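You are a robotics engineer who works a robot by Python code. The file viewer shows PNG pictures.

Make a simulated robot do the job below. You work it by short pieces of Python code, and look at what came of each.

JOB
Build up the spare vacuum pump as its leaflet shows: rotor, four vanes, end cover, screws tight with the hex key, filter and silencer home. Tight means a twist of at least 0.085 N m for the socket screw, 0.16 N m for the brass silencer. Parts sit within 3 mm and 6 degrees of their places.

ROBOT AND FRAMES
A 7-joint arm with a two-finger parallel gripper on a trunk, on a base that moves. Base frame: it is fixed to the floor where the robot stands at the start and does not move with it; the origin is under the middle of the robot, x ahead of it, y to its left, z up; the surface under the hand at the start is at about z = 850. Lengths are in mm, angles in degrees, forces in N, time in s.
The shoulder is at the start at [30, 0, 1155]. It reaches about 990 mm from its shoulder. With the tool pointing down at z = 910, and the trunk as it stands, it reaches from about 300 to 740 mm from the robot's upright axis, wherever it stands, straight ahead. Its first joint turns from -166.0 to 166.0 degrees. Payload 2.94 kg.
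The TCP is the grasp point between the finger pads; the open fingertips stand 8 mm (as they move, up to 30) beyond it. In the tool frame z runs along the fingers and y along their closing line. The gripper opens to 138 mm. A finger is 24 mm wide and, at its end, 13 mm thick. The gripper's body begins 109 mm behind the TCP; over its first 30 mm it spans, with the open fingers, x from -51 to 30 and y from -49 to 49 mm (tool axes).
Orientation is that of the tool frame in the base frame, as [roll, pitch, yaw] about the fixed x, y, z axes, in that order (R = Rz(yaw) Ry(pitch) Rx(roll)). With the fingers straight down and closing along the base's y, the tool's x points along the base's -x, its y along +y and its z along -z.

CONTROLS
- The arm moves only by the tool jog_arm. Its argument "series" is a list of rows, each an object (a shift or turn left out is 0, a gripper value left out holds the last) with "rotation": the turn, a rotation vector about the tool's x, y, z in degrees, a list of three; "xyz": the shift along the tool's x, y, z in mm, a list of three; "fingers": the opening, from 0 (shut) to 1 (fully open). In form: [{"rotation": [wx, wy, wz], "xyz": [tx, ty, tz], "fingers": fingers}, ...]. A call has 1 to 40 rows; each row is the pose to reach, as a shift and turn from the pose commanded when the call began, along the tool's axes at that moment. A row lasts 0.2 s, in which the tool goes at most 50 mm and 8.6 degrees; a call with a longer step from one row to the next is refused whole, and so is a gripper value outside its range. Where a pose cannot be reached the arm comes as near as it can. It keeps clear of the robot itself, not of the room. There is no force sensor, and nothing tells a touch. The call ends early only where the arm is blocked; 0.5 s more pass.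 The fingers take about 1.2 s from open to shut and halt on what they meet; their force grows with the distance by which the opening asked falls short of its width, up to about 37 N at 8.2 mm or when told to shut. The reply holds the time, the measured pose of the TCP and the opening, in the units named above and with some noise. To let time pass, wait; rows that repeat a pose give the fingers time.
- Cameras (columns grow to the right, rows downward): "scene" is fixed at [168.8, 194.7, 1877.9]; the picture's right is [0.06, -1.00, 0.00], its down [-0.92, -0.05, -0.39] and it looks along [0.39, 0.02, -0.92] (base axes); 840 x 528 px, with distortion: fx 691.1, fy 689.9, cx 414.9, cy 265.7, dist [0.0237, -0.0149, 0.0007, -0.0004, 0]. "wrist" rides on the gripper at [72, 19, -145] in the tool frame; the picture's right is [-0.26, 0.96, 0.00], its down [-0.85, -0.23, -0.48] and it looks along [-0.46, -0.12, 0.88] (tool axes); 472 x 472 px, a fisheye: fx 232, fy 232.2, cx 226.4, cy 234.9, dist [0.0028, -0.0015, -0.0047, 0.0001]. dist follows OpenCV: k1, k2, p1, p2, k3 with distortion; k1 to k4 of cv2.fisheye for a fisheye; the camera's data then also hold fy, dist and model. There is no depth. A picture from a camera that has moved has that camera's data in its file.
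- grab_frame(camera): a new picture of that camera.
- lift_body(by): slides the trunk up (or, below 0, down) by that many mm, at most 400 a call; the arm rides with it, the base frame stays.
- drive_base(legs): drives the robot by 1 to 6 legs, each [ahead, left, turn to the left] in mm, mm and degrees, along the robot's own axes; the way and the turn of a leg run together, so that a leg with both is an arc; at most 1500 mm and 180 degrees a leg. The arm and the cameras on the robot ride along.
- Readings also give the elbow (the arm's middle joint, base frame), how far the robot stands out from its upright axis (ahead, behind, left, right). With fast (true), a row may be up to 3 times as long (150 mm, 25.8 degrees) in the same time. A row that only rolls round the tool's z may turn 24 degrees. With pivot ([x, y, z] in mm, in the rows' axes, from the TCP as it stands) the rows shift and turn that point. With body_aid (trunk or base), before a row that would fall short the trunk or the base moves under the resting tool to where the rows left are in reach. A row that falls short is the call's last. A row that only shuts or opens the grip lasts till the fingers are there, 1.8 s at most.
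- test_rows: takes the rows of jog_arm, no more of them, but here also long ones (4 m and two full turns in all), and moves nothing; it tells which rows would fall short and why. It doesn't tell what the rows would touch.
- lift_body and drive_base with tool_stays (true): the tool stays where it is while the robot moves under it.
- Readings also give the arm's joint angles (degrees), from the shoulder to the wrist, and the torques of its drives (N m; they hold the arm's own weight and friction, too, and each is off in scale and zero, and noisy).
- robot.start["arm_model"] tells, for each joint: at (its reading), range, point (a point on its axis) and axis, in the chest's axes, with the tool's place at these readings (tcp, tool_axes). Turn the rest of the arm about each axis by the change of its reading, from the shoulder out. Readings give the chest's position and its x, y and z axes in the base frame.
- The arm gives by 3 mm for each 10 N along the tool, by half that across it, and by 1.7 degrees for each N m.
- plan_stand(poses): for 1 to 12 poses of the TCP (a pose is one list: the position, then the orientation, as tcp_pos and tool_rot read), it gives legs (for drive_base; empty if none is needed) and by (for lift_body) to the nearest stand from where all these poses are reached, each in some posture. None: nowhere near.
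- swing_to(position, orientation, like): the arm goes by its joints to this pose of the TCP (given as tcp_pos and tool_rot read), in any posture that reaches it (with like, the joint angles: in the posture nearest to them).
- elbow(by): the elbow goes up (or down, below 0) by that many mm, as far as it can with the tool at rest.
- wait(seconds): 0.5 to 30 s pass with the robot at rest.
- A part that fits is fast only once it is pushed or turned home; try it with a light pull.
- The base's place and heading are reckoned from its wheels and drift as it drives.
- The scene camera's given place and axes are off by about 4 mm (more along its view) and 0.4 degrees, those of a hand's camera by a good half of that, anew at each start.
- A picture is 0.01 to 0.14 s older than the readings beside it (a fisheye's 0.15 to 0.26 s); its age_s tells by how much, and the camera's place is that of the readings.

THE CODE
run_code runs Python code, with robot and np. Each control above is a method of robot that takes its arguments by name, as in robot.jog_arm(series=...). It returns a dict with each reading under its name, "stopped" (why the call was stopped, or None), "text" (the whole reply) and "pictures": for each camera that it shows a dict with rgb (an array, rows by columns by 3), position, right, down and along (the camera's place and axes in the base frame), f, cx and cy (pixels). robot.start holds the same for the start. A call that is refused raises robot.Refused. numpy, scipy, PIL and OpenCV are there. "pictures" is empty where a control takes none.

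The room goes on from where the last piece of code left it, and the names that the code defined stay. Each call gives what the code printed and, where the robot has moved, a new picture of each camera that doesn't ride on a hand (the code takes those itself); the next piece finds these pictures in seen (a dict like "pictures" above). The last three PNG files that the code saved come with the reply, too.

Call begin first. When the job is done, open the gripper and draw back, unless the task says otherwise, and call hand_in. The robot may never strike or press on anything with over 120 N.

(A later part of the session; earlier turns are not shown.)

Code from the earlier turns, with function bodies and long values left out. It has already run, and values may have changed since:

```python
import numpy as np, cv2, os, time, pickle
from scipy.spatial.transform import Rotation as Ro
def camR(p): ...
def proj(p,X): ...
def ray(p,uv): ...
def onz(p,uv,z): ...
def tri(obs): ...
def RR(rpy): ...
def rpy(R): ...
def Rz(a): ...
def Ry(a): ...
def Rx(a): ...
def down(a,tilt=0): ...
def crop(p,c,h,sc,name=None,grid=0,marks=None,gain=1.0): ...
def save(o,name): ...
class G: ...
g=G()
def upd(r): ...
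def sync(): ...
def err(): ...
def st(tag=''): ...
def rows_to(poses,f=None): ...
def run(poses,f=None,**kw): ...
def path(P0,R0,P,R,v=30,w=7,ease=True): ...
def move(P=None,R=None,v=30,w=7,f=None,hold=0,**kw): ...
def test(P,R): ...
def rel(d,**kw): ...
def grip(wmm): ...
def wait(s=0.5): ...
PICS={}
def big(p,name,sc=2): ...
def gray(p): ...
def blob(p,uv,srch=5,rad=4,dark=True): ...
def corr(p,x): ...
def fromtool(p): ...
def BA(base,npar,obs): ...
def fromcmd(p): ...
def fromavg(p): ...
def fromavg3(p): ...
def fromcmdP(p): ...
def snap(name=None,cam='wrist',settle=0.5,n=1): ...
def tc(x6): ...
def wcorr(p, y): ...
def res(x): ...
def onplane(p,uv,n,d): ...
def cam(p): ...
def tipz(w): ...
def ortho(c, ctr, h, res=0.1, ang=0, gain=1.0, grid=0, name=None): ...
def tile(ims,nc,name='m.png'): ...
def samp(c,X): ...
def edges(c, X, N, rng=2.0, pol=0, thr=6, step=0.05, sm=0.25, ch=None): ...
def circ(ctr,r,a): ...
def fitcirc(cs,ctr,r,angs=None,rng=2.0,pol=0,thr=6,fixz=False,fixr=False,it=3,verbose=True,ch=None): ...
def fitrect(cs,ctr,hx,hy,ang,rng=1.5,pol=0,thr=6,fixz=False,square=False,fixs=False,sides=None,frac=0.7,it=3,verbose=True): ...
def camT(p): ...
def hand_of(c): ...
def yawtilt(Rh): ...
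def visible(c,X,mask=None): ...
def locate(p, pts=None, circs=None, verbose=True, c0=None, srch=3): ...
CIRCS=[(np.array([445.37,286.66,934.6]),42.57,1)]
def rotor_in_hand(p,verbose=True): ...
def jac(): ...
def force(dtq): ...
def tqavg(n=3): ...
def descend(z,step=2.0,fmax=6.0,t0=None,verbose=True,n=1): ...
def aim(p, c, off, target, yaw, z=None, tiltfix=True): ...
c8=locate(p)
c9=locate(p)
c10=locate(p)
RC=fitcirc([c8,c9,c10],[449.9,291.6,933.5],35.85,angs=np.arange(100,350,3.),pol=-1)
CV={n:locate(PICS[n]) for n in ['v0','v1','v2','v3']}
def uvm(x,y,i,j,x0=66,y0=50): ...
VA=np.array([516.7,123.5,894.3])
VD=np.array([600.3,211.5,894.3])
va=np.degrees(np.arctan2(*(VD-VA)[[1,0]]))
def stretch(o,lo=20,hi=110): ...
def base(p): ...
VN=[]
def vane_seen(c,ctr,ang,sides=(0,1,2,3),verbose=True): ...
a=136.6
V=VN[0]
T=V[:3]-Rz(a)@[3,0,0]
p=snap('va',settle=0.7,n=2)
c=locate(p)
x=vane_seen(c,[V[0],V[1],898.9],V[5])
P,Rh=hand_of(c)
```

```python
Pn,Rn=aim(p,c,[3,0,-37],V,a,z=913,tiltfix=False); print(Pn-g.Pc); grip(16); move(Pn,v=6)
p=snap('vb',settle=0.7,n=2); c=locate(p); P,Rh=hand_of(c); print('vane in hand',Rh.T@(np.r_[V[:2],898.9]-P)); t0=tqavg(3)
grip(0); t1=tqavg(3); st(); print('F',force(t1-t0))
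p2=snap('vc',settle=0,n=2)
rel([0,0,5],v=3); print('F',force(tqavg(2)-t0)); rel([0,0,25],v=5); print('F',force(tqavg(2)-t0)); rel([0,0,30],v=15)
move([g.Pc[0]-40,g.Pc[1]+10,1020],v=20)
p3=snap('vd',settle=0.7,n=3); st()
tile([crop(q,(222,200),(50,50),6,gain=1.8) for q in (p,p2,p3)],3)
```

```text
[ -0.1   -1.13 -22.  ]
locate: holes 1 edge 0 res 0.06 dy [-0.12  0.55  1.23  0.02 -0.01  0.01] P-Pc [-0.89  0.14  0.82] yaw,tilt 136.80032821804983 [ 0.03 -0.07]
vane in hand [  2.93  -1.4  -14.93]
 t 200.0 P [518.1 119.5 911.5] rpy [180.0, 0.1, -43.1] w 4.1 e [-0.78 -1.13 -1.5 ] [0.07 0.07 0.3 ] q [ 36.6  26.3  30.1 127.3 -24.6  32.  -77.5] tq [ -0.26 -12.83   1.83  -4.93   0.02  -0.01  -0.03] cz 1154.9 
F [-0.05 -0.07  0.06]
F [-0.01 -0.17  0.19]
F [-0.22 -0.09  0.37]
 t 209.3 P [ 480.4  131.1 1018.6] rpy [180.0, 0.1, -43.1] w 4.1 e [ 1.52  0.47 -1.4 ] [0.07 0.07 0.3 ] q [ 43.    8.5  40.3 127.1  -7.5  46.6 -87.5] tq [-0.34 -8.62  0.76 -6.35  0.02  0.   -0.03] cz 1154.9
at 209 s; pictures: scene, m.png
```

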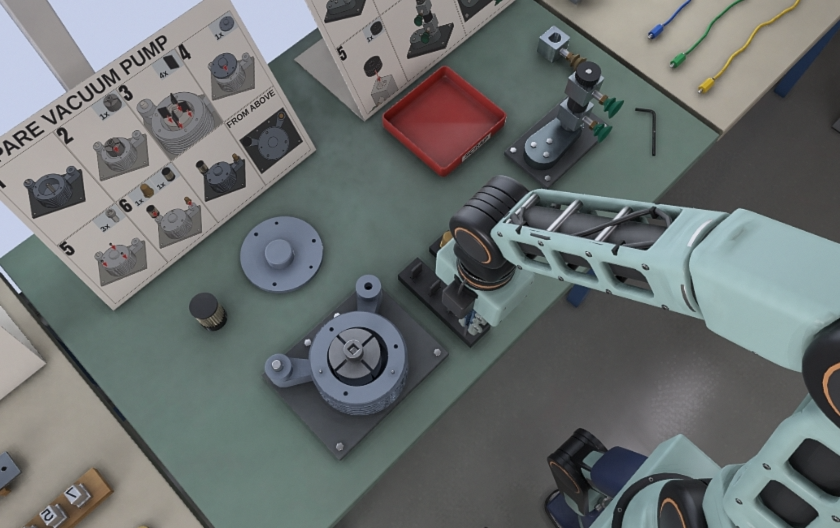

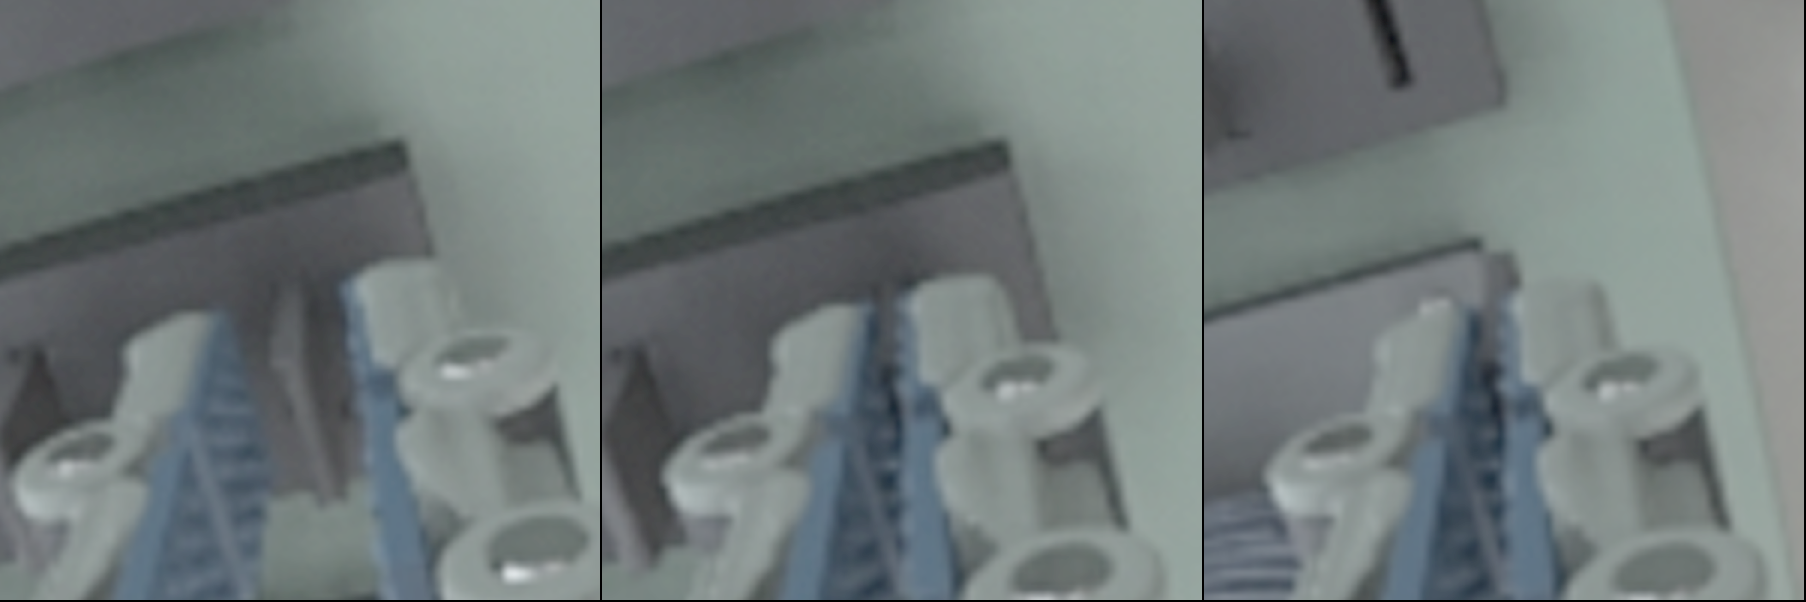

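```python
RA=46.85
def slot(k,r=25.5): return np.r_[(RC[:3]+Rz(RA+90*k)@[r,0.05,0])[:2],934.2]
a=RA+90; S=slot(3); T=S-Rz(a)@[3,0,0]
move([T[0],T[1],1020],down(a),v=20); p=snap('ve',settle=0.7,n=3); c=locate(p)
move([T[0],T[1],1000],v=6); p2=snap('vf',settle=0.7,n=3); c2=locate(p2)
def vanemarks(X=3,Y=0,zt=-14.5,L=44): return np.array([[X-10.15,Y+s*1.8,z] for s in (1,-1) for z in (zt,zt-L)]+[[X+10.15,Y+s*1.8,z] for s in (1,-1) for z in (zt,zt-L)])
tile([crop(q,(220,205),(30,35),12,gain=1.5,marks=proj(camT(q),vanemarks()),grid=10) for q in (p,p2)],2)
```

```text
locate: holes 3 edge 83 res 0.29 dy [ 0.43  0.21 -0.16  0.01 -0.03 -0.01] P-Pc [0.42 0.97 0.15] yaw,tilt 136.8453425961672 [ 0.07 -0.08]
locate: holes 2 edge 80 res 0.29 dy [-0.12  0.03 -0.39  0.01 -0.01  0.02] P-Pc [ 0.04  0.27 -0.93] yaw,tilt 136.83085593748427 [ 0.04 -0.09]
at 217 s; pictures: scene, m.png
```

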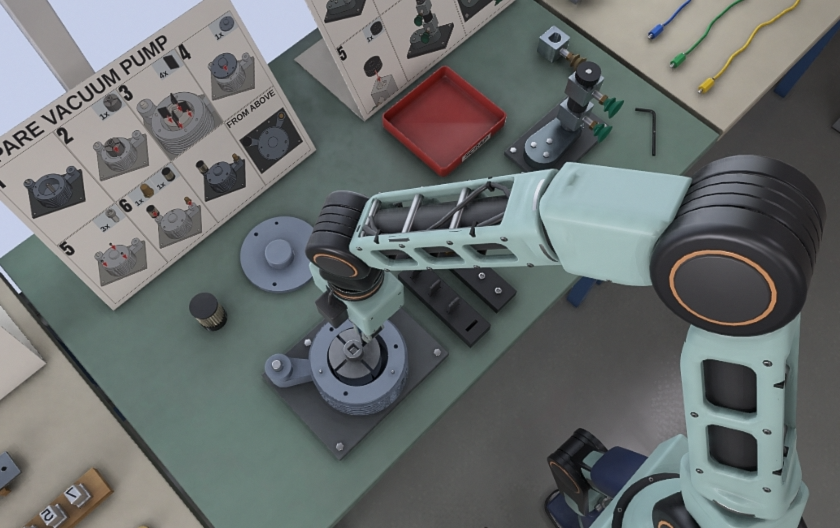

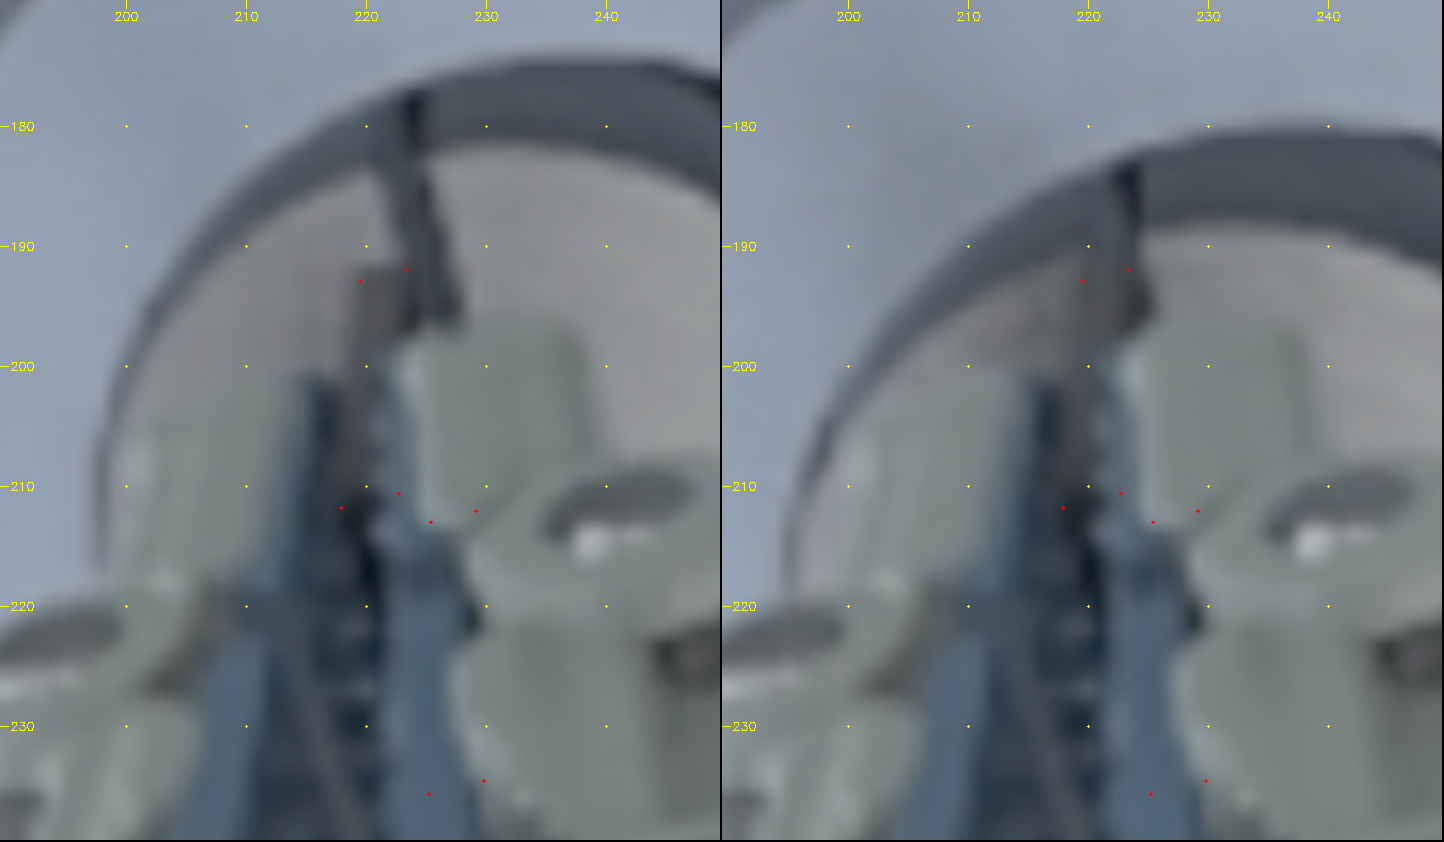

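```python
def vane_in_hand(p,X=2.5,zb=-58.5,verbose=True):
    c=camT(p); Xn=X-10.15
    Y=np.linspace(-0.8,1.0,6); E,ok,m=edges(c,np.c_[Xn+0*Y,Y,zb+0*Y],np.tile([-1.,0,0],(6,1)),2.5,1,3); Xn=np.median(E[:,0])+0.0; mb=np.median(m)
    z=np.linspace(zb+4,zb+16,8); E,ok,m=edges(c,np.c_[Xn+0*z,-1.8+0*z,z],np.tile([0,-1.,0],(8,1)),1.8,1,3); yl=np.median(E[:,1]); 
    z=np.linspace(zb+2,zb+6,4); E2,ok,m2=edges(c,np.c_[Xn+0*z,1.8+0*z,z],np.tile([0,1.,0],(4,1)),1.8,1,3)
    if verbose: print('vane X',round(Xn+10.15,2),'(%.0f)'%mb,'left edge',E[:,1],'(%.0f)'%np.median(m),'right',E2[:,1],'(%.0f)'%np.median(m2))
    return np.array([Xn+10.15,yl+1.8,zb])
vane_in_hand(PICS['ve']); vane_in_hand(PICS['vd'])
move([T[0],T[1],1000]+Rz(a)@[-24,0,0]+[0,0,6],v=10); p=snap('vg',settle=0.7,n=4); vh=vane_in_hand(p)
crop(p,(220,205),(30,35),12,'m.png',gain=1.3,marks=proj(camT(p),vanemarks(vh[0],vh[1])),grid=10);
```

```text
vane X 2.08 (31) left edge [-1.8  -1.95 -2.15 -2.15 -1.9  -2.   -2.35 -2.45] (16) right [3.15 3.1  3.1  3.1 ] (3)
vane X 2.1 (23) left edge [-2.95 -2.65 -2.4  -2.4  -2.65 -2.6  -2.4  -2.4 ] (12) right [1.95 2.05 2.15 2.25] (26)
vane X 2.08 (44) left edge [-1.8  -1.85 -1.85 -1.85 -2.   -2.35 -2.5  -2.45] (22) right [1.85 1.95 2.05 2.1 ] (39)
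at 221 s; pictures: scene, m.png
```

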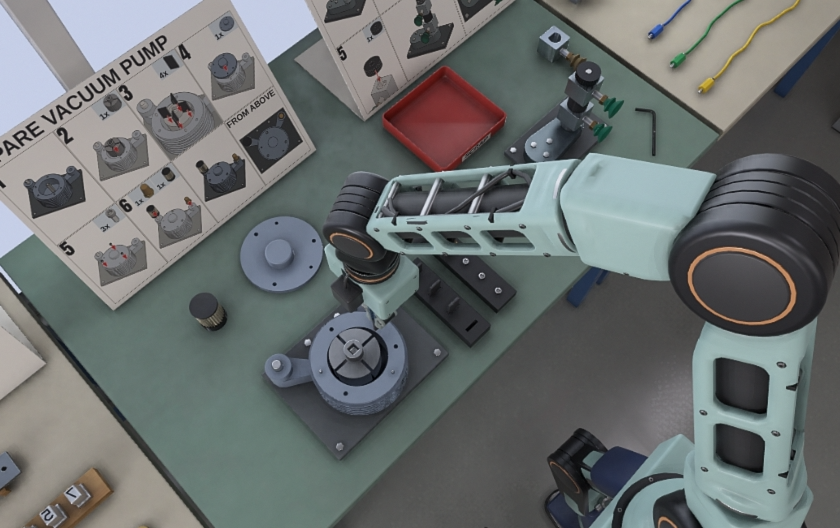

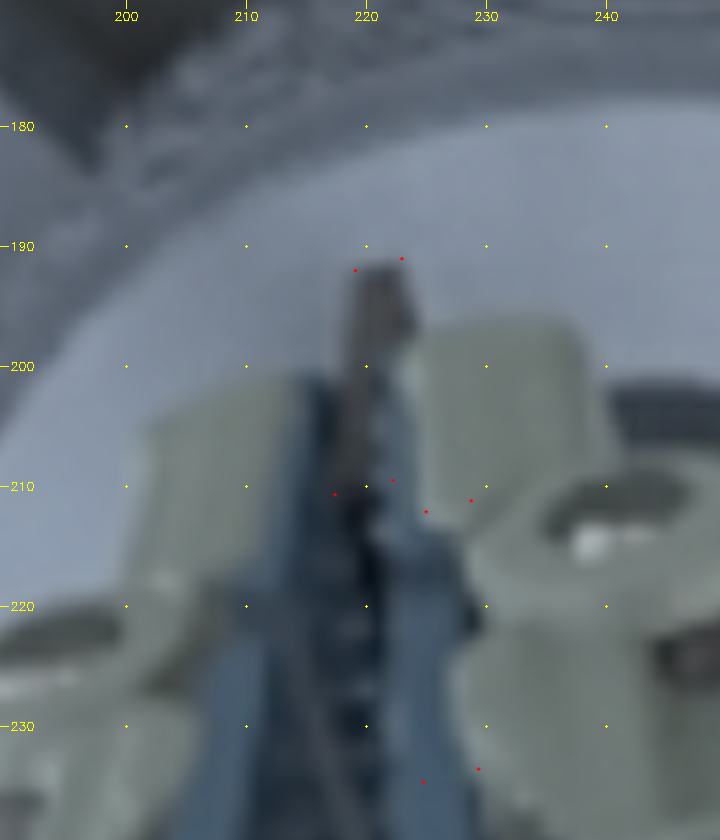

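```python
def servo(off,target,yaw,tol=0.2,nmax=5,w=(1,1),loc=None,gain=1.0,verbose=True):
    loc=loc or (lambda p: locate(p,verbose=False))
    for i in range(nmax):
        p=snap('sv',settle=0.5,n=1); c=loc(p); P,Rh=hand_of(c); b=P+Rh@np.array(off,float); e=Rz(yaw).T@(b-np.r_[target[:2],0]); ya,ti=yawtilt(Rh)
        if verbose: print('servo e(along,across)',e[:2],'z',b[2].round(2),'yaw %.2f'%ya,'tilt',ti)
        if abs(e[0])*w[0]<tol and abs(e[1])*w[1]<tol: return p,c,b
        if i<nmax-1: move(g.Pc-gain*Rz(yaw)@[e[0],e[1],0],v=3)
    return p,c,b
voff=np.array([2.1,-0.05,-58.5]); S=slot(3,25.9); T=S-Rz(a)@voff
move([T[0],T[1]-0.4,1006],v=10); move([T[0],T[1]-0.4,996],v=4)
p,c,b=servo(voff,S,a,tol=0.15,w=(0.4,1))
t0=tqavg(3); hit=descend(986,step=1.5,fmax=2.5,t0=t0)
p=snap('vh',settle=0,n=2); c=locate(p); P,Rh=hand_of(c); print(P+Rh@voff, Rz(a).T@(P+Rh@voff-S))
crop(p,(220,205),(45,45),9,'m.png',gain=1.5);
```

```text
servo e(along,across) [ 0.38 -0.82] z 937.05 yaw 136.81 tilt [ 0.03 -0.12]
servo e(along,across) [0.4  0.65] z 937.04 yaw 136.84 tilt [ 0.03 -0.06]
servo e(along,across) [-0.48 -0.43] z 936.84 yaw 136.84 tilt [ 0.01 -0.07]
servo e(along,across) [-0.5  -0.45] z 936.95 yaw 136.82 tilt [ 0.03 -0.08]
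servo e(along,across) [-0.08  0.81] z 937.95 yaw 136.87 tilt [ 0.06 -0.05]
z 994.5 e [ 1.63  0.96 -0.4 ] F [-0.03 -0.01  0.5 ] dtq [ 0.16  0.07  0.07  0.22 -0.01 -0.01  0.  ]
z 993.0 e [ 0.23  0.56 -0.1 ] F [0.17 0.08 0.31] dtq [ 0.07 -0.19  0.16  0.4   0.02  0.02 -0.04]
z 991.5 e [0.23 0.66 0.9 ] F [ 0.01  0.12 -0.16] dtq [-0.12 -0.17  0.08  0.09 -0.02  0.03 -0.02]
z 990.0 e [0.73 0.16 0.  ] F [1.09 1.28 0.83] dtq [-0.08  0.13 -0.02  1.32  0.14  0.4   0.  ]
z 988.5 e [ 0.93  0.56 -0.8 ] F [0.49 0.5  0.74] dtq [ 0.16  0.23  0.06  0.66  0.07  0.16 -0.02]
z 987.0 e [ 0.83  1.56 -0.9 ] F [ 0.13  0.24 -0.09] dtq [ 0.23 -0.3   0.06  0.31  0.01  0.06  0.01]
z 986.0 e [-0.77  1.26 -1.1 ] F [1.86 2.48 0.37] dtq [ 0.08  0.63 -0.02  1.58  0.24  0.78 -0.04]
locate: holes 2 edge 83 res 0.38 dy [ 0.38 -0.1  -0.13  0.01 -0.05  0.03] P-Pc [ 0.25  0.52 -0.5 ] yaw,tilt 136.8121921739333 [-0.18 -0.24]
[468.2  273.48 927.  ] [ 0.14  0.51 -7.2 ]
at 237 s; pictures: scene, m.png
```

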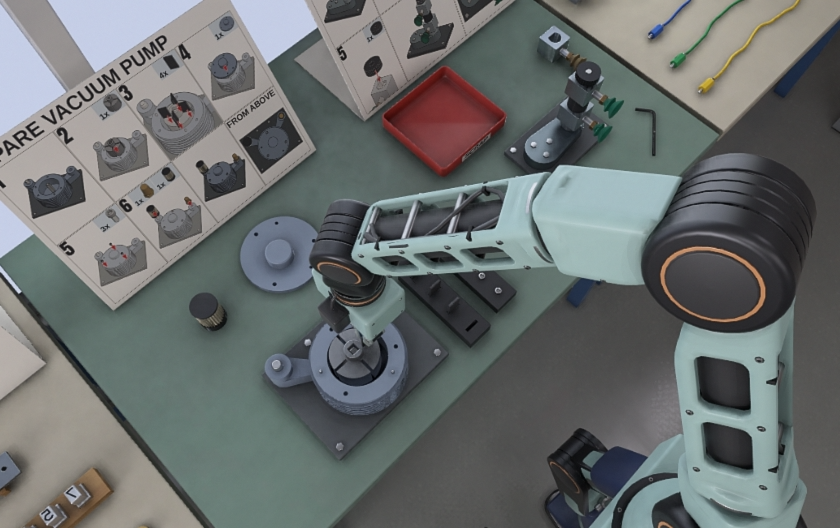

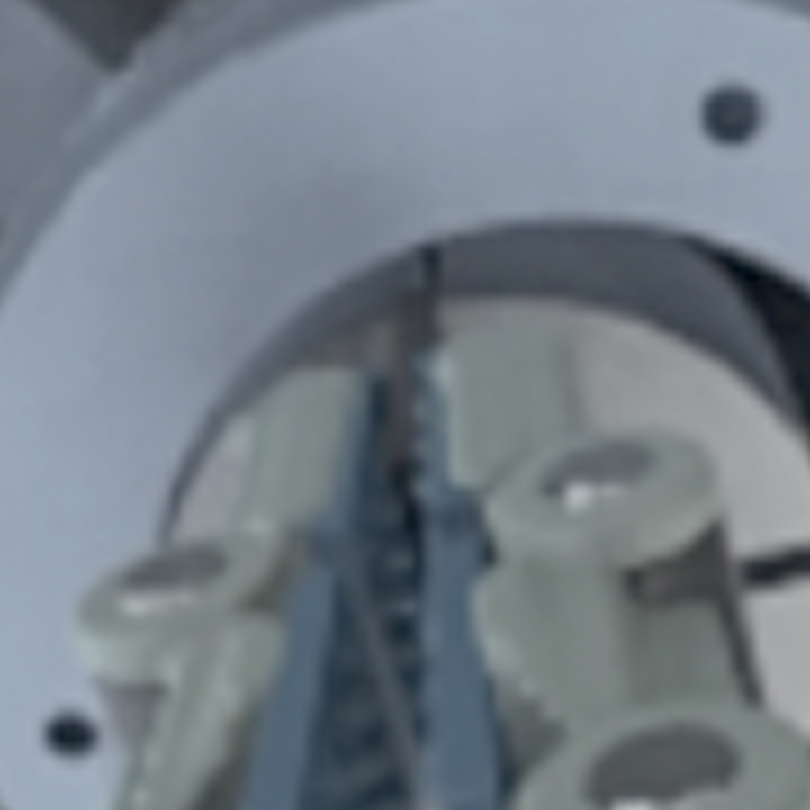

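```python
def descend_c(z,step=3.0,fmax=4.0,t0=None,k=0.08,verbose=True,n=1,axes=None):
    # guarded descent that yields sideways to the side force
    d=np.zeros(3)
    while g.Pc[2]>z+1e-6:
        P=g.Pc+d; P[2]=max(z,P[2]-step); move(P,v=4); tq=tqavg(n); F=force(tq-t0)
        d=np.r_[np.clip(k*F[:2],-0.4,0.4),0]
        if verbose: print('z %.1f'%g.Pc[2],'ez %.1f'%err()[0][2],'F',F)
        if F[2]>fmax: return True
    return False
rel(Rz(a)@[0.3,-0.35,0])
hit=descend_c(966,step=4,fmax=4,t0=t0)
if not hit:
    grip(14); wait(0.5); move([g.Pc[0],g.Pc[1],1000],v=8); grip(60)
p=snap('vi',settle=0.7,n=2); c=locate(p)
tile([crop(p,(220,205),(70,70),6,gain=1.5),ortho(c,RC[:3],50,res=0.12,ang=RA,gain=1.5)],2)
```

```text
z 982.0 ez -2.0 F [ 0.73  1.24 -0.58]
z 978.0 ez -0.6 F [ 0.21  0.32 -0.28]
z 974.0 ez -1.7 F [ 0.2   0.18 -0.35]
z 970.0 ez -1.7 F [ 0.09  0.14 -0.09]
z 966.0 ez 0.2 F [ 0.08  0.34 -0.71]
locate: holes 3 edge 98 res 0.43 dy [ 0.17  0.12 -0.49  0.01  0.04  0.05] P-Pc [-0.    0.62 -0.86] yaw,tilt 136.78396252681446 [ 0.1  -0.09]
at 248 s; pictures: scene, m.png
```

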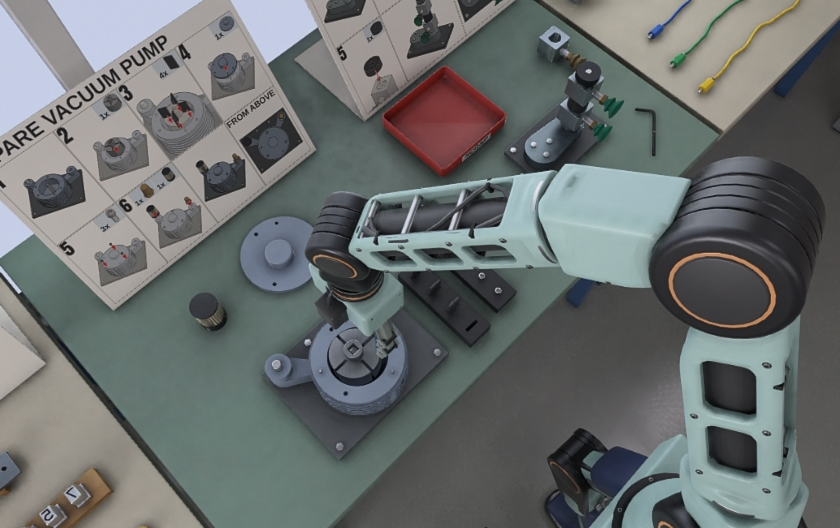

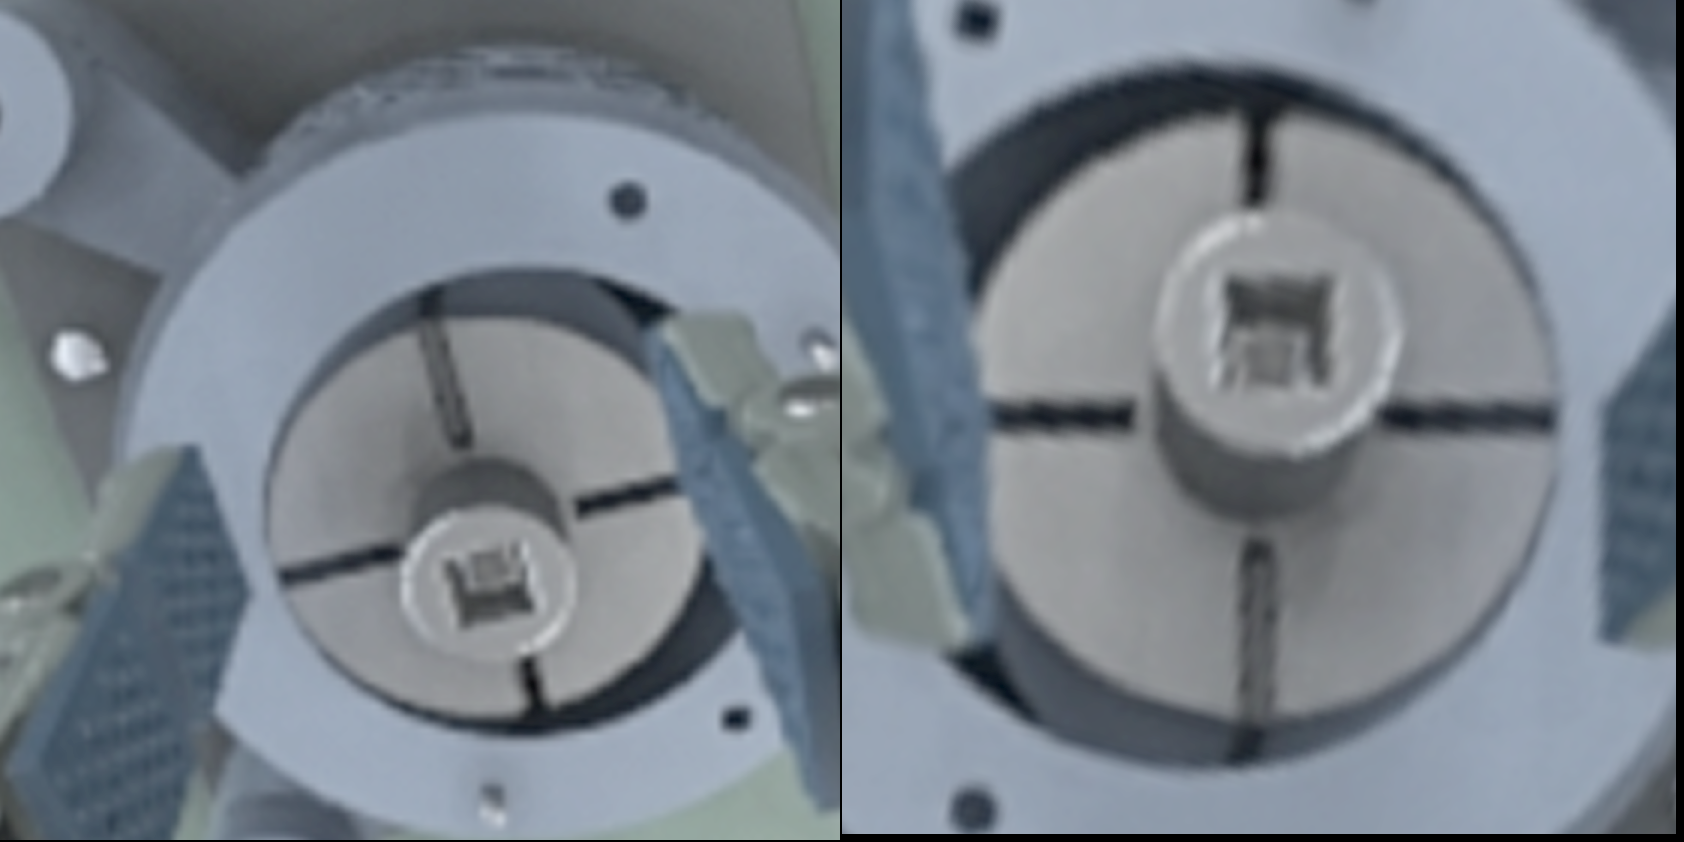

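```python
SC=[]
cs=[CV[n] for n in CV]
for i in range(3):
    ctr=np.array([574.3,83.3,873.8])+Rz(46.6)@[35.5*i,0,0]
    SC.append(fitcirc(cs,ctr,4.3,pol=-1,rng=2.5,angs=np.arange(0,360,10.)))
ca=locate(PICS['va']); cb=locate(PICS['vb'])
tile([ortho(c,SC[i][:3],9,res=0.06,grid=0) for i in range(3) for c in cs+[ca,cb]],6)
```

```text
circle [574.45  83.33 874.65   5.12] n 144 med 0.153
circle [598.28 108.44 874.08   5.2 ] n 144 med 0.121
circle [622.12 133.79 874.21   5.05] n 144 med 0.153
locate: holes 1 edge 0 res 0.06 dy [-0.15  0.61  0.98  0.02 -0.    0.01] P-Pc [0.15 1.07 1.07] yaw,tilt 136.7933505225949 [ 0.07 -0.09]
locate: holes 1 edge 0 res 0.06 dy [-0.12  0.55  1.23  0.02 -0.01  0.01] P-Pc [-0.89  0.14  0.82] yaw,tilt 136.80032821804983 [ 0.03 -0.07]
at 248 s; pictures: m.png
```

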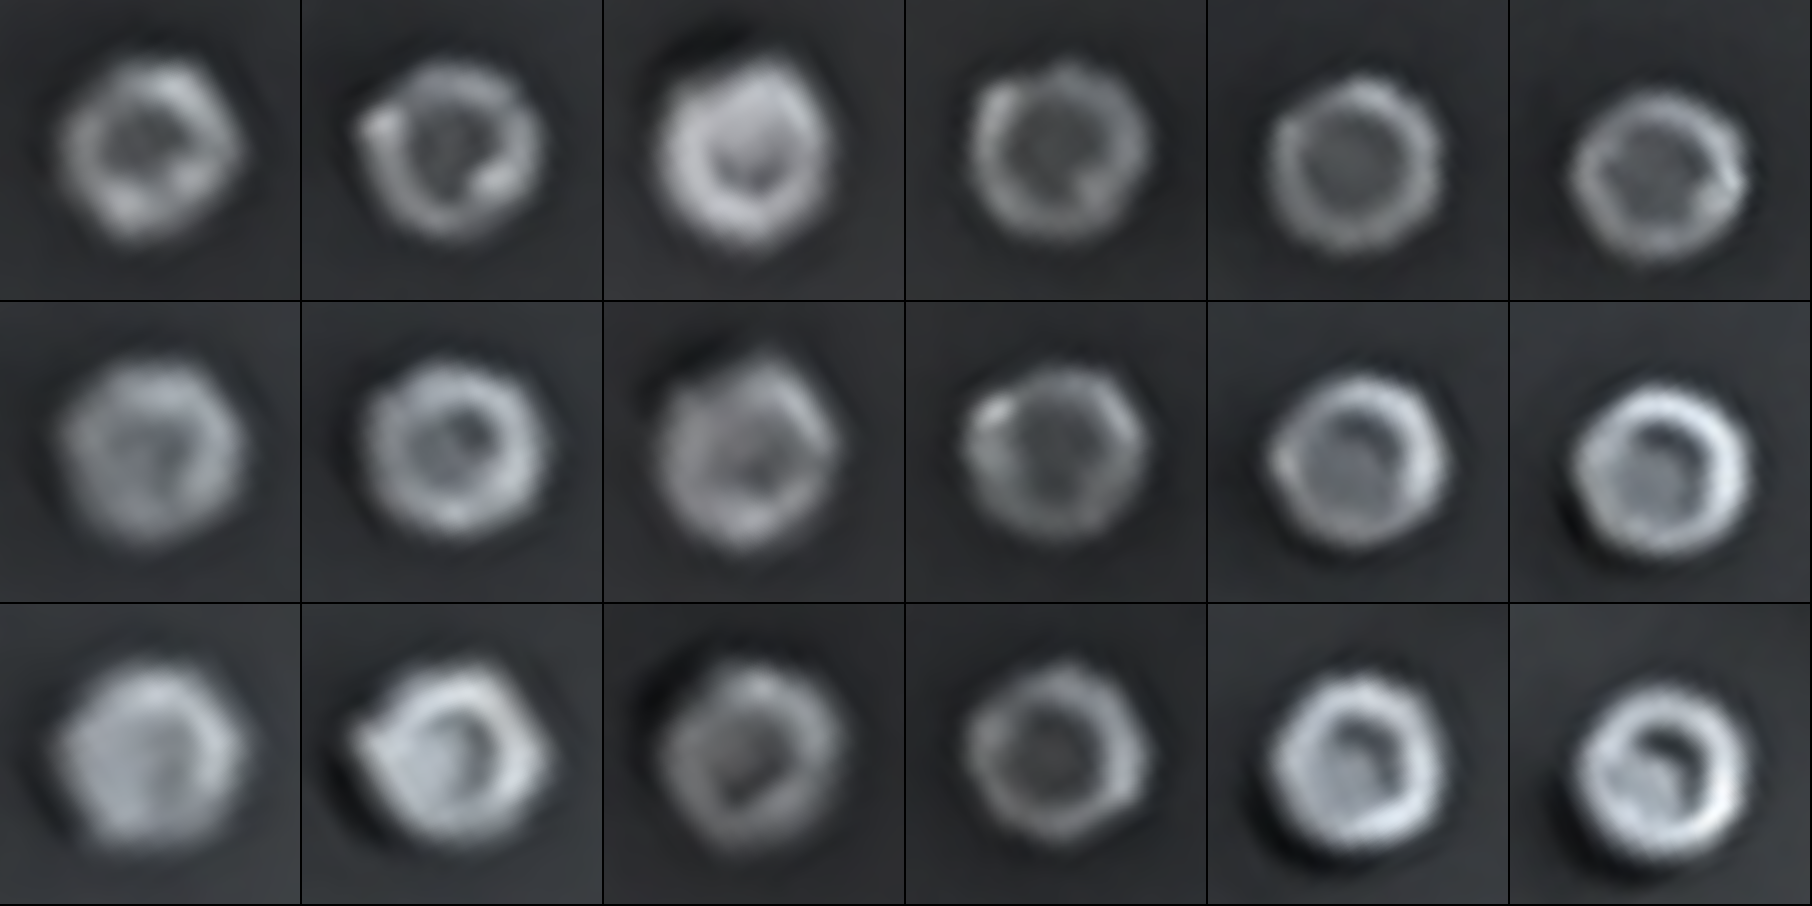

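```python
src=open('h6.py').read().replace("X,N=circ(ctr,r_,np.arange(0,360,3.))","X,N=circ(ctr,r_,np.arange(0,360,max(3.,120/r_)))")
open('h6.py','w').write(src); exec(src)
SCC=[(np.r_[s[:2],874.3],5.08,-1) for s in SC]
def locR(p,verbose=True): return locate(p,circs=CIRCS+SCC,verbose=verbose)
def pick_vane(i,X=2.6,a=136.5):
    V=np.r_[VN[i][:2],898.9]; T=V-Rz(a)@[X,0,0]+[0.4,-0.9,0]
    if g.Pc[2]<1015: move([g.Pc[0],g.Pc[1],1015])
    move([T[0],T[1],1015],down(a),w=8); grip(18); move([T[0],T[1],935],v=15)
    p=snap('va',settle=0.5,n=1); c=locR(p); P,Rh=hand_of(c); print('vane in hand',Rh.T@(V-P))
    d=V-(P+Rz(a)@[X,0,0]); move([g.Pc[0]+0.6*d[0],g.Pc[1]+0.6*d[1],913],v=6)
    for k in range(3):
        p=snap('vb',settle=0.5,n=1); c=locR(p); P,Rh=hand_of(c); h=Rh.T@(V-P); print('vane in hand',h)
        if abs(h[0]-X)<0.8 and abs(h[1])<0.7 or k==2: break
        move(g.Pc+0.7*Rz(a)@[h[0]-X,h[1],0])
    t0=tqavg(2); grip(0); print('w',g.w,'F',force(tqavg(1)-t0))
    assert 2.5<g.w<5.5
    rel([0,0,5],v=3); F=force(tqavg(1)-t0); print('F',F); assert abs(F[2])<3
    rel([0,0,25],v=5); move([g.Pc[0],g.Pc[1],1020],v=20)
    return h,p
def over_rim(k,a):
    T=RC[:3]+Rz(RA+90*k)@[(52 if k!=2 else 60),0,0]
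    move([T[0],T[1],1020],down(a),v=25,w=8); move([T[0],T[1],1006],v=10)
h,pb=pick_vane(1); a=RA; over_rim(2,a)
p=snap('vg',settle=0.5,n=3); vh=vane_in_hand(p,X=h[0],zb=h[2]-44); print(h,vh)
tile([crop(pb,(220,205),(30,35),12,gain=1.8),crop(p,(220,205),(30,35),12,gain=1.3,marks=proj(camT(p),vanemarks(vh[0],vh[1],h[2])),grid=10)],2)
```

```text
locate: holes 0 edge 48 res 0.29 dy [-0.23  0.69  0.11  0.01 -0.    0.02] P-Pc [-1.28  1.03 -0.15] yaw,tilt 136.6969461770244 [ 0.11 -0.07]
vane in hand [  1.79  -0.53 -35.96]
locate: holes 0 edge 48 res 0.29 dy [-0.05  1.51  0.49  0.01 -0.01  0.05] P-Pc [ 0.35  2.02 -0.21] yaw,tilt 136.70501835616457 [ 0.05 -0.07]
vane in hand [  2.79   1.63 -13.9 ]
locate: holes 0 edge 48 res 0.29 dy [-0.09  1.68  0.27  0.01 -0.    0.03] P-Pc [0.2  2.7  0.15] yaw,tilt 136.66450793449124 [ 0.04 -0.12]
vane in hand [  2.07   0.89 -14.25]
locate: holes 0 edge 48 res 0.28 dy [ 0.08  1.25  0.35  0.   -0.    0.03] P-Pc [0.49 1.88 0.43] yaw,tilt 136.69569292133355 [ 0.06 -0.09]
vane in hand [  3.22  -0.14 -14.53]
w 4.1 F [ 0.01 -0.09  0.36]
F [-0.06  0.04  0.31]
vane X 3.17 (46) left edge [-1.9  -1.85 -1.8  -1.75 -1.75 -1.7  -1.7  -1.8 ] (41) right [1.65 1.75 1.9  2.1 ] (39)
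[  3.22  -0.14 -14.53] [  3.17   0.02 -58.53]
at 272 s; pictures: scene, m.png
```

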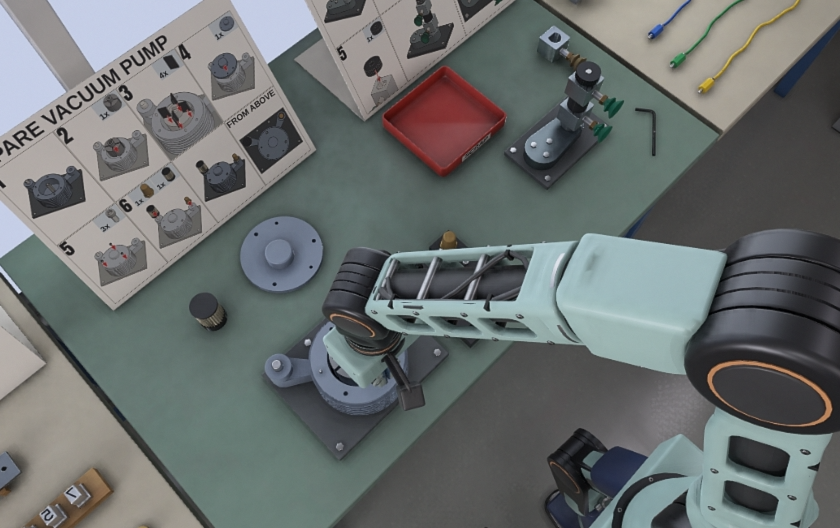

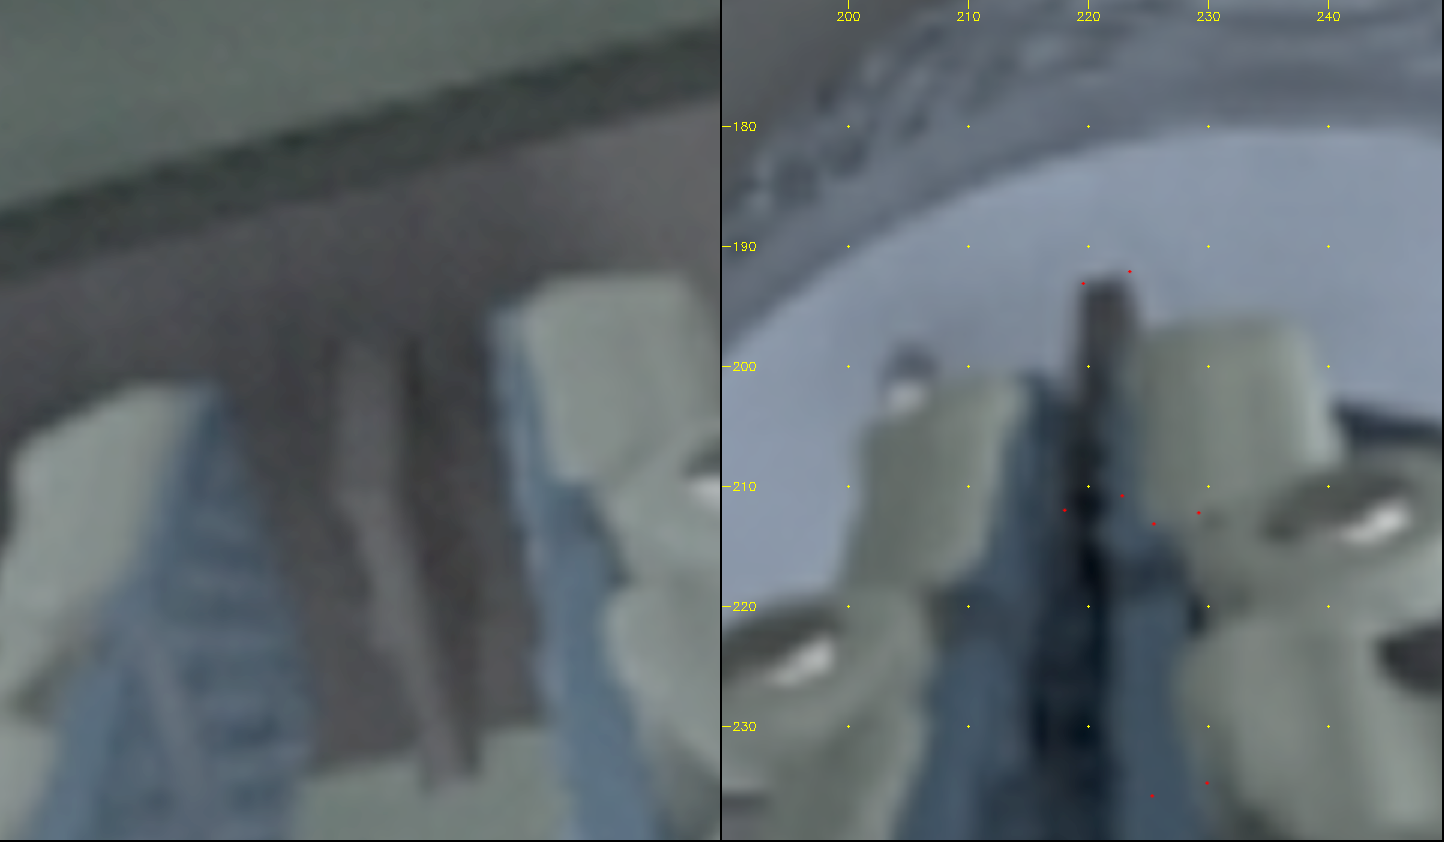

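```python
def settle_over(off,target,yaw,zs,loc=None,verbose=True):
    # step down through heights zs, estimating the mean offset between command and truth
    loc=loc or (lambda p: locate(p,verbose=False)); D=[]
    for z in zs:
        if D: xy=np.array(target[:2])-np.mean(D,0)[:2]
        else: xy=g.Pc[:2]
        move([xy[0],xy[1],z],v=4); p=snap('sv',settle=0.5); c=loc(p); P,Rh=hand_of(c); b=P+Rh@np.array(off,float); D.append(b-g.Pc)
        if verbose: print('  e(along,across)',(Rz(yaw).T@(b-np.r_[target[:2],0])),'yaw %.2f'%yawtilt(Rh)[0],'tilt',yawtilt(Rh)[1])
    return np.r_[np.array(target[:2])-np.mean(D,0)[:2],g.Pc[2]],np.mean(D,0)
def put_vane(k,a,vh,r=25.8,sgn=1):
    S=slot(k,r); T=S-Rz(a)@vh
    move([T[0],T[1]-0.5,g.Pc[2]],v=10); zc=934.3-vh[2]
    Pc,D=settle_over(vh,S,a,[zc+6,zc+5,zc+4,zc+3]); zc=934.3-D[2]
    t0=tqavg(3)
    for dy in (0,0,0.5,-0.5,0,0.9,-0.9):
        move(np.r_[Pc[:2],zc+1.5]+Rz(a)@[0,dy,0],v=3)
        hit=descend_c(zc-5,step=1.3,fmax=2.5,t0=t0,k=0.04)
        if not hit: break
        print('touch; retry'); move([g.Pc[0],g.Pc[1],zc+1.5],v=3)
    if hit: return False
    hit=descend_c(966,step=4,fmax=4,t0=t0)
    if hit: return False
    grip(14); wait(0.5); move([g.Pc[0],g.Pc[1],1000],v=8); grip(60); return True
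ok=put_vane(2,a,vh); print(ok)
p=snap('vi',settle=0.5,n=2); c=locate(p)
tile([crop(p,(220,205),(70,70),6,gain=1.5),ortho(c,RC[:3],50,res=0.12,ang=RA,gain=1.5)],2)
```

```text
e(along,across) [  0.63  -0.13 939.76] yaw 47.00 tilt [-0.01  0.11]
  e(along,across) [  0.56  -0.22 938.85] yaw 47.02 tilt [-0.01  0.09]
  e(along,across) [  0.52  -0.2  937.82] yaw 47.00 tilt [-0.    0.08]
  e(along,across) [  0.46  -0.18 936.96] yaw 47.04 tilt [-0.01  0.12]
z 993.5 ez -0.5 F [-0.01  0.14 -0.74]
z 992.2 ez -0.4 F [ 0.01 -0.01 -0.29]
z 990.9 ez 0.6 F [-0.13  0.42  0.34]
z 989.6 ez -0.9 F [-0.22  0.41 -0.35]
z 988.3 ez 0.1 F [-0.21  0.14  0.04]
z 984.3 ez -0.8 F [-0.19  0.08  0.59]
z 980.3 ez -2.4 F [-0.2   0.28 -0.51]
z 976.3 ez -1.2 F [0.06 0.09 0.12]
z 972.3 ez 0.5 F [ 0.    0.08 -0.08]
z 968.3 ez -1.0 F [ 0.08 -0.03 -0.52]
z 966.0 ez 0.3 F [-0.02  0.1  -0.6 ]
True
locate: holes 2 edge 89 res 0.54 dy [ 0.38  1.45  0.4  -0.9   0.03  0.02] P-Pc [ 0.41  2.08 -0.48] yaw,tilt 47.01295583124233 [0.07 0.95]
at 296 s; pictures: scene, m.png
```

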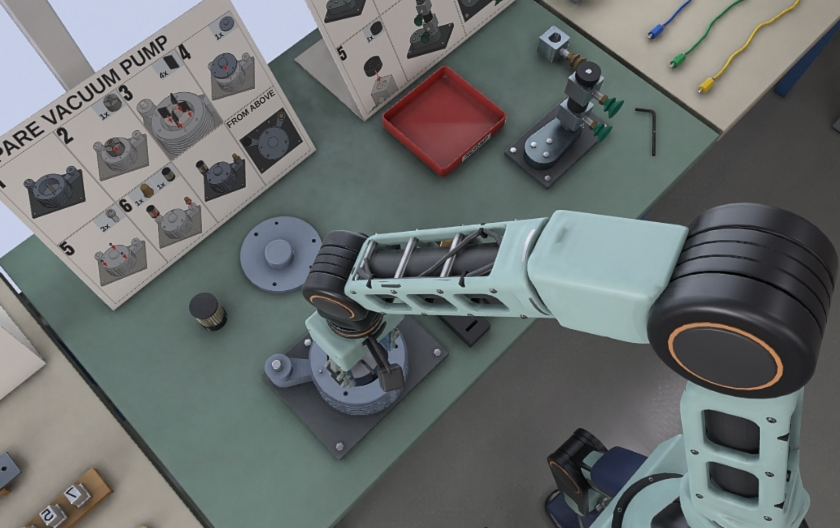

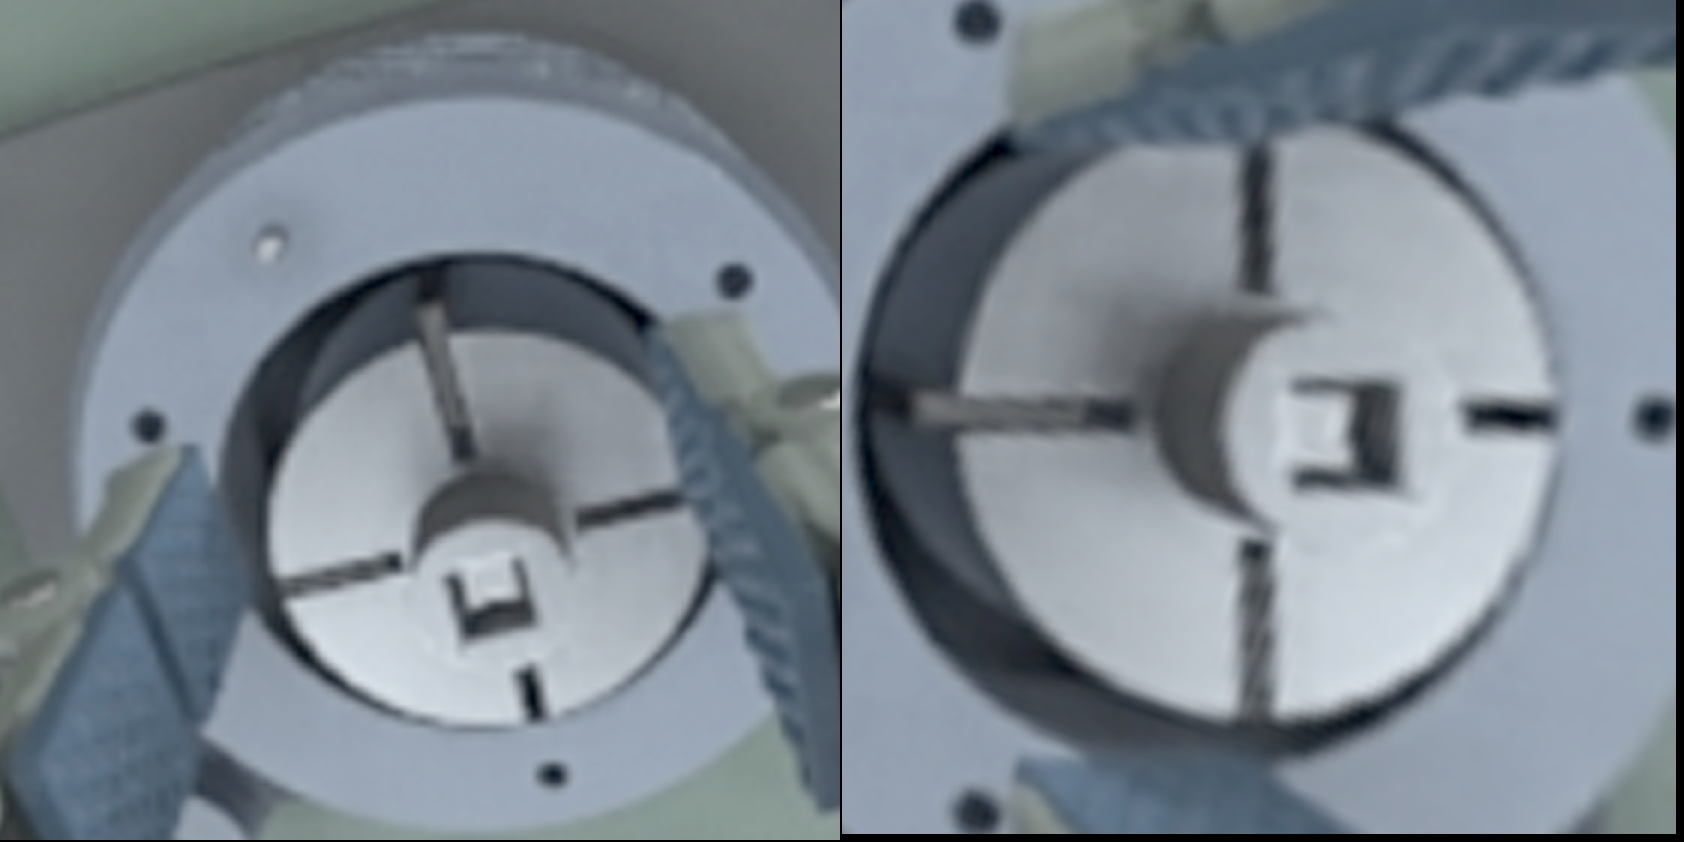

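```python
CIRCS=[(np.array([445.37,286.66,934.6]),42.57,1)]
grip(110); T=RC[:3]+Rz(RA+180)@[25,0,0]
move([T[0],T[1],985],down(RA)); p0=snap('vj0',settle=0.5,n=3); c0_=locate(p0)
move([T[0],T[1],985],down(RA+90),w=8); p1_=snap('vj1',settle=0.5,n=3); c1_=locate(p1_)
move([T[0],T[1],985],down(RA-90),w=8); p2_=snap('vj2',settle=0.5,n=3); c2_=locate(p2_)
tile([ortho(c,np.r_[RC[:2],934.0]+Rz(RA)@[-20,-15,0],34,res=0.11,ang=RA,gain=1.6,grid=5) for c in (c0_,c1_,c2_)],3)
```

```text
locate: holes 4 edge 114 res 0.42 dy [ 0.21  0.2  -0.05 -0.   -0.04  0.1 ] P-Pc [-0.49  0.39 -0.77] yaw,tilt 47.10129387584634 [-0.05  0.05]
locate: holes 3 edge 120 res 0.43 dy [ 0.03 -0.16  0.41 -0.01  0.03  0.03] P-Pc [ 0.52 -0.29 -0.14] yaw,tilt 136.80651696514647 [-0.07 -0.09]
locate: holes 2 edge 118 res 0.42 dy [ 0.27  0.39  0.16 -0.07 -0.12 -0.02] P-Pc [ 0.92  0.16 -0.27] yaw,tilt -43.18443155589401 [-0.13  0.05]
at 311 s; pictures: scene, m.png
```

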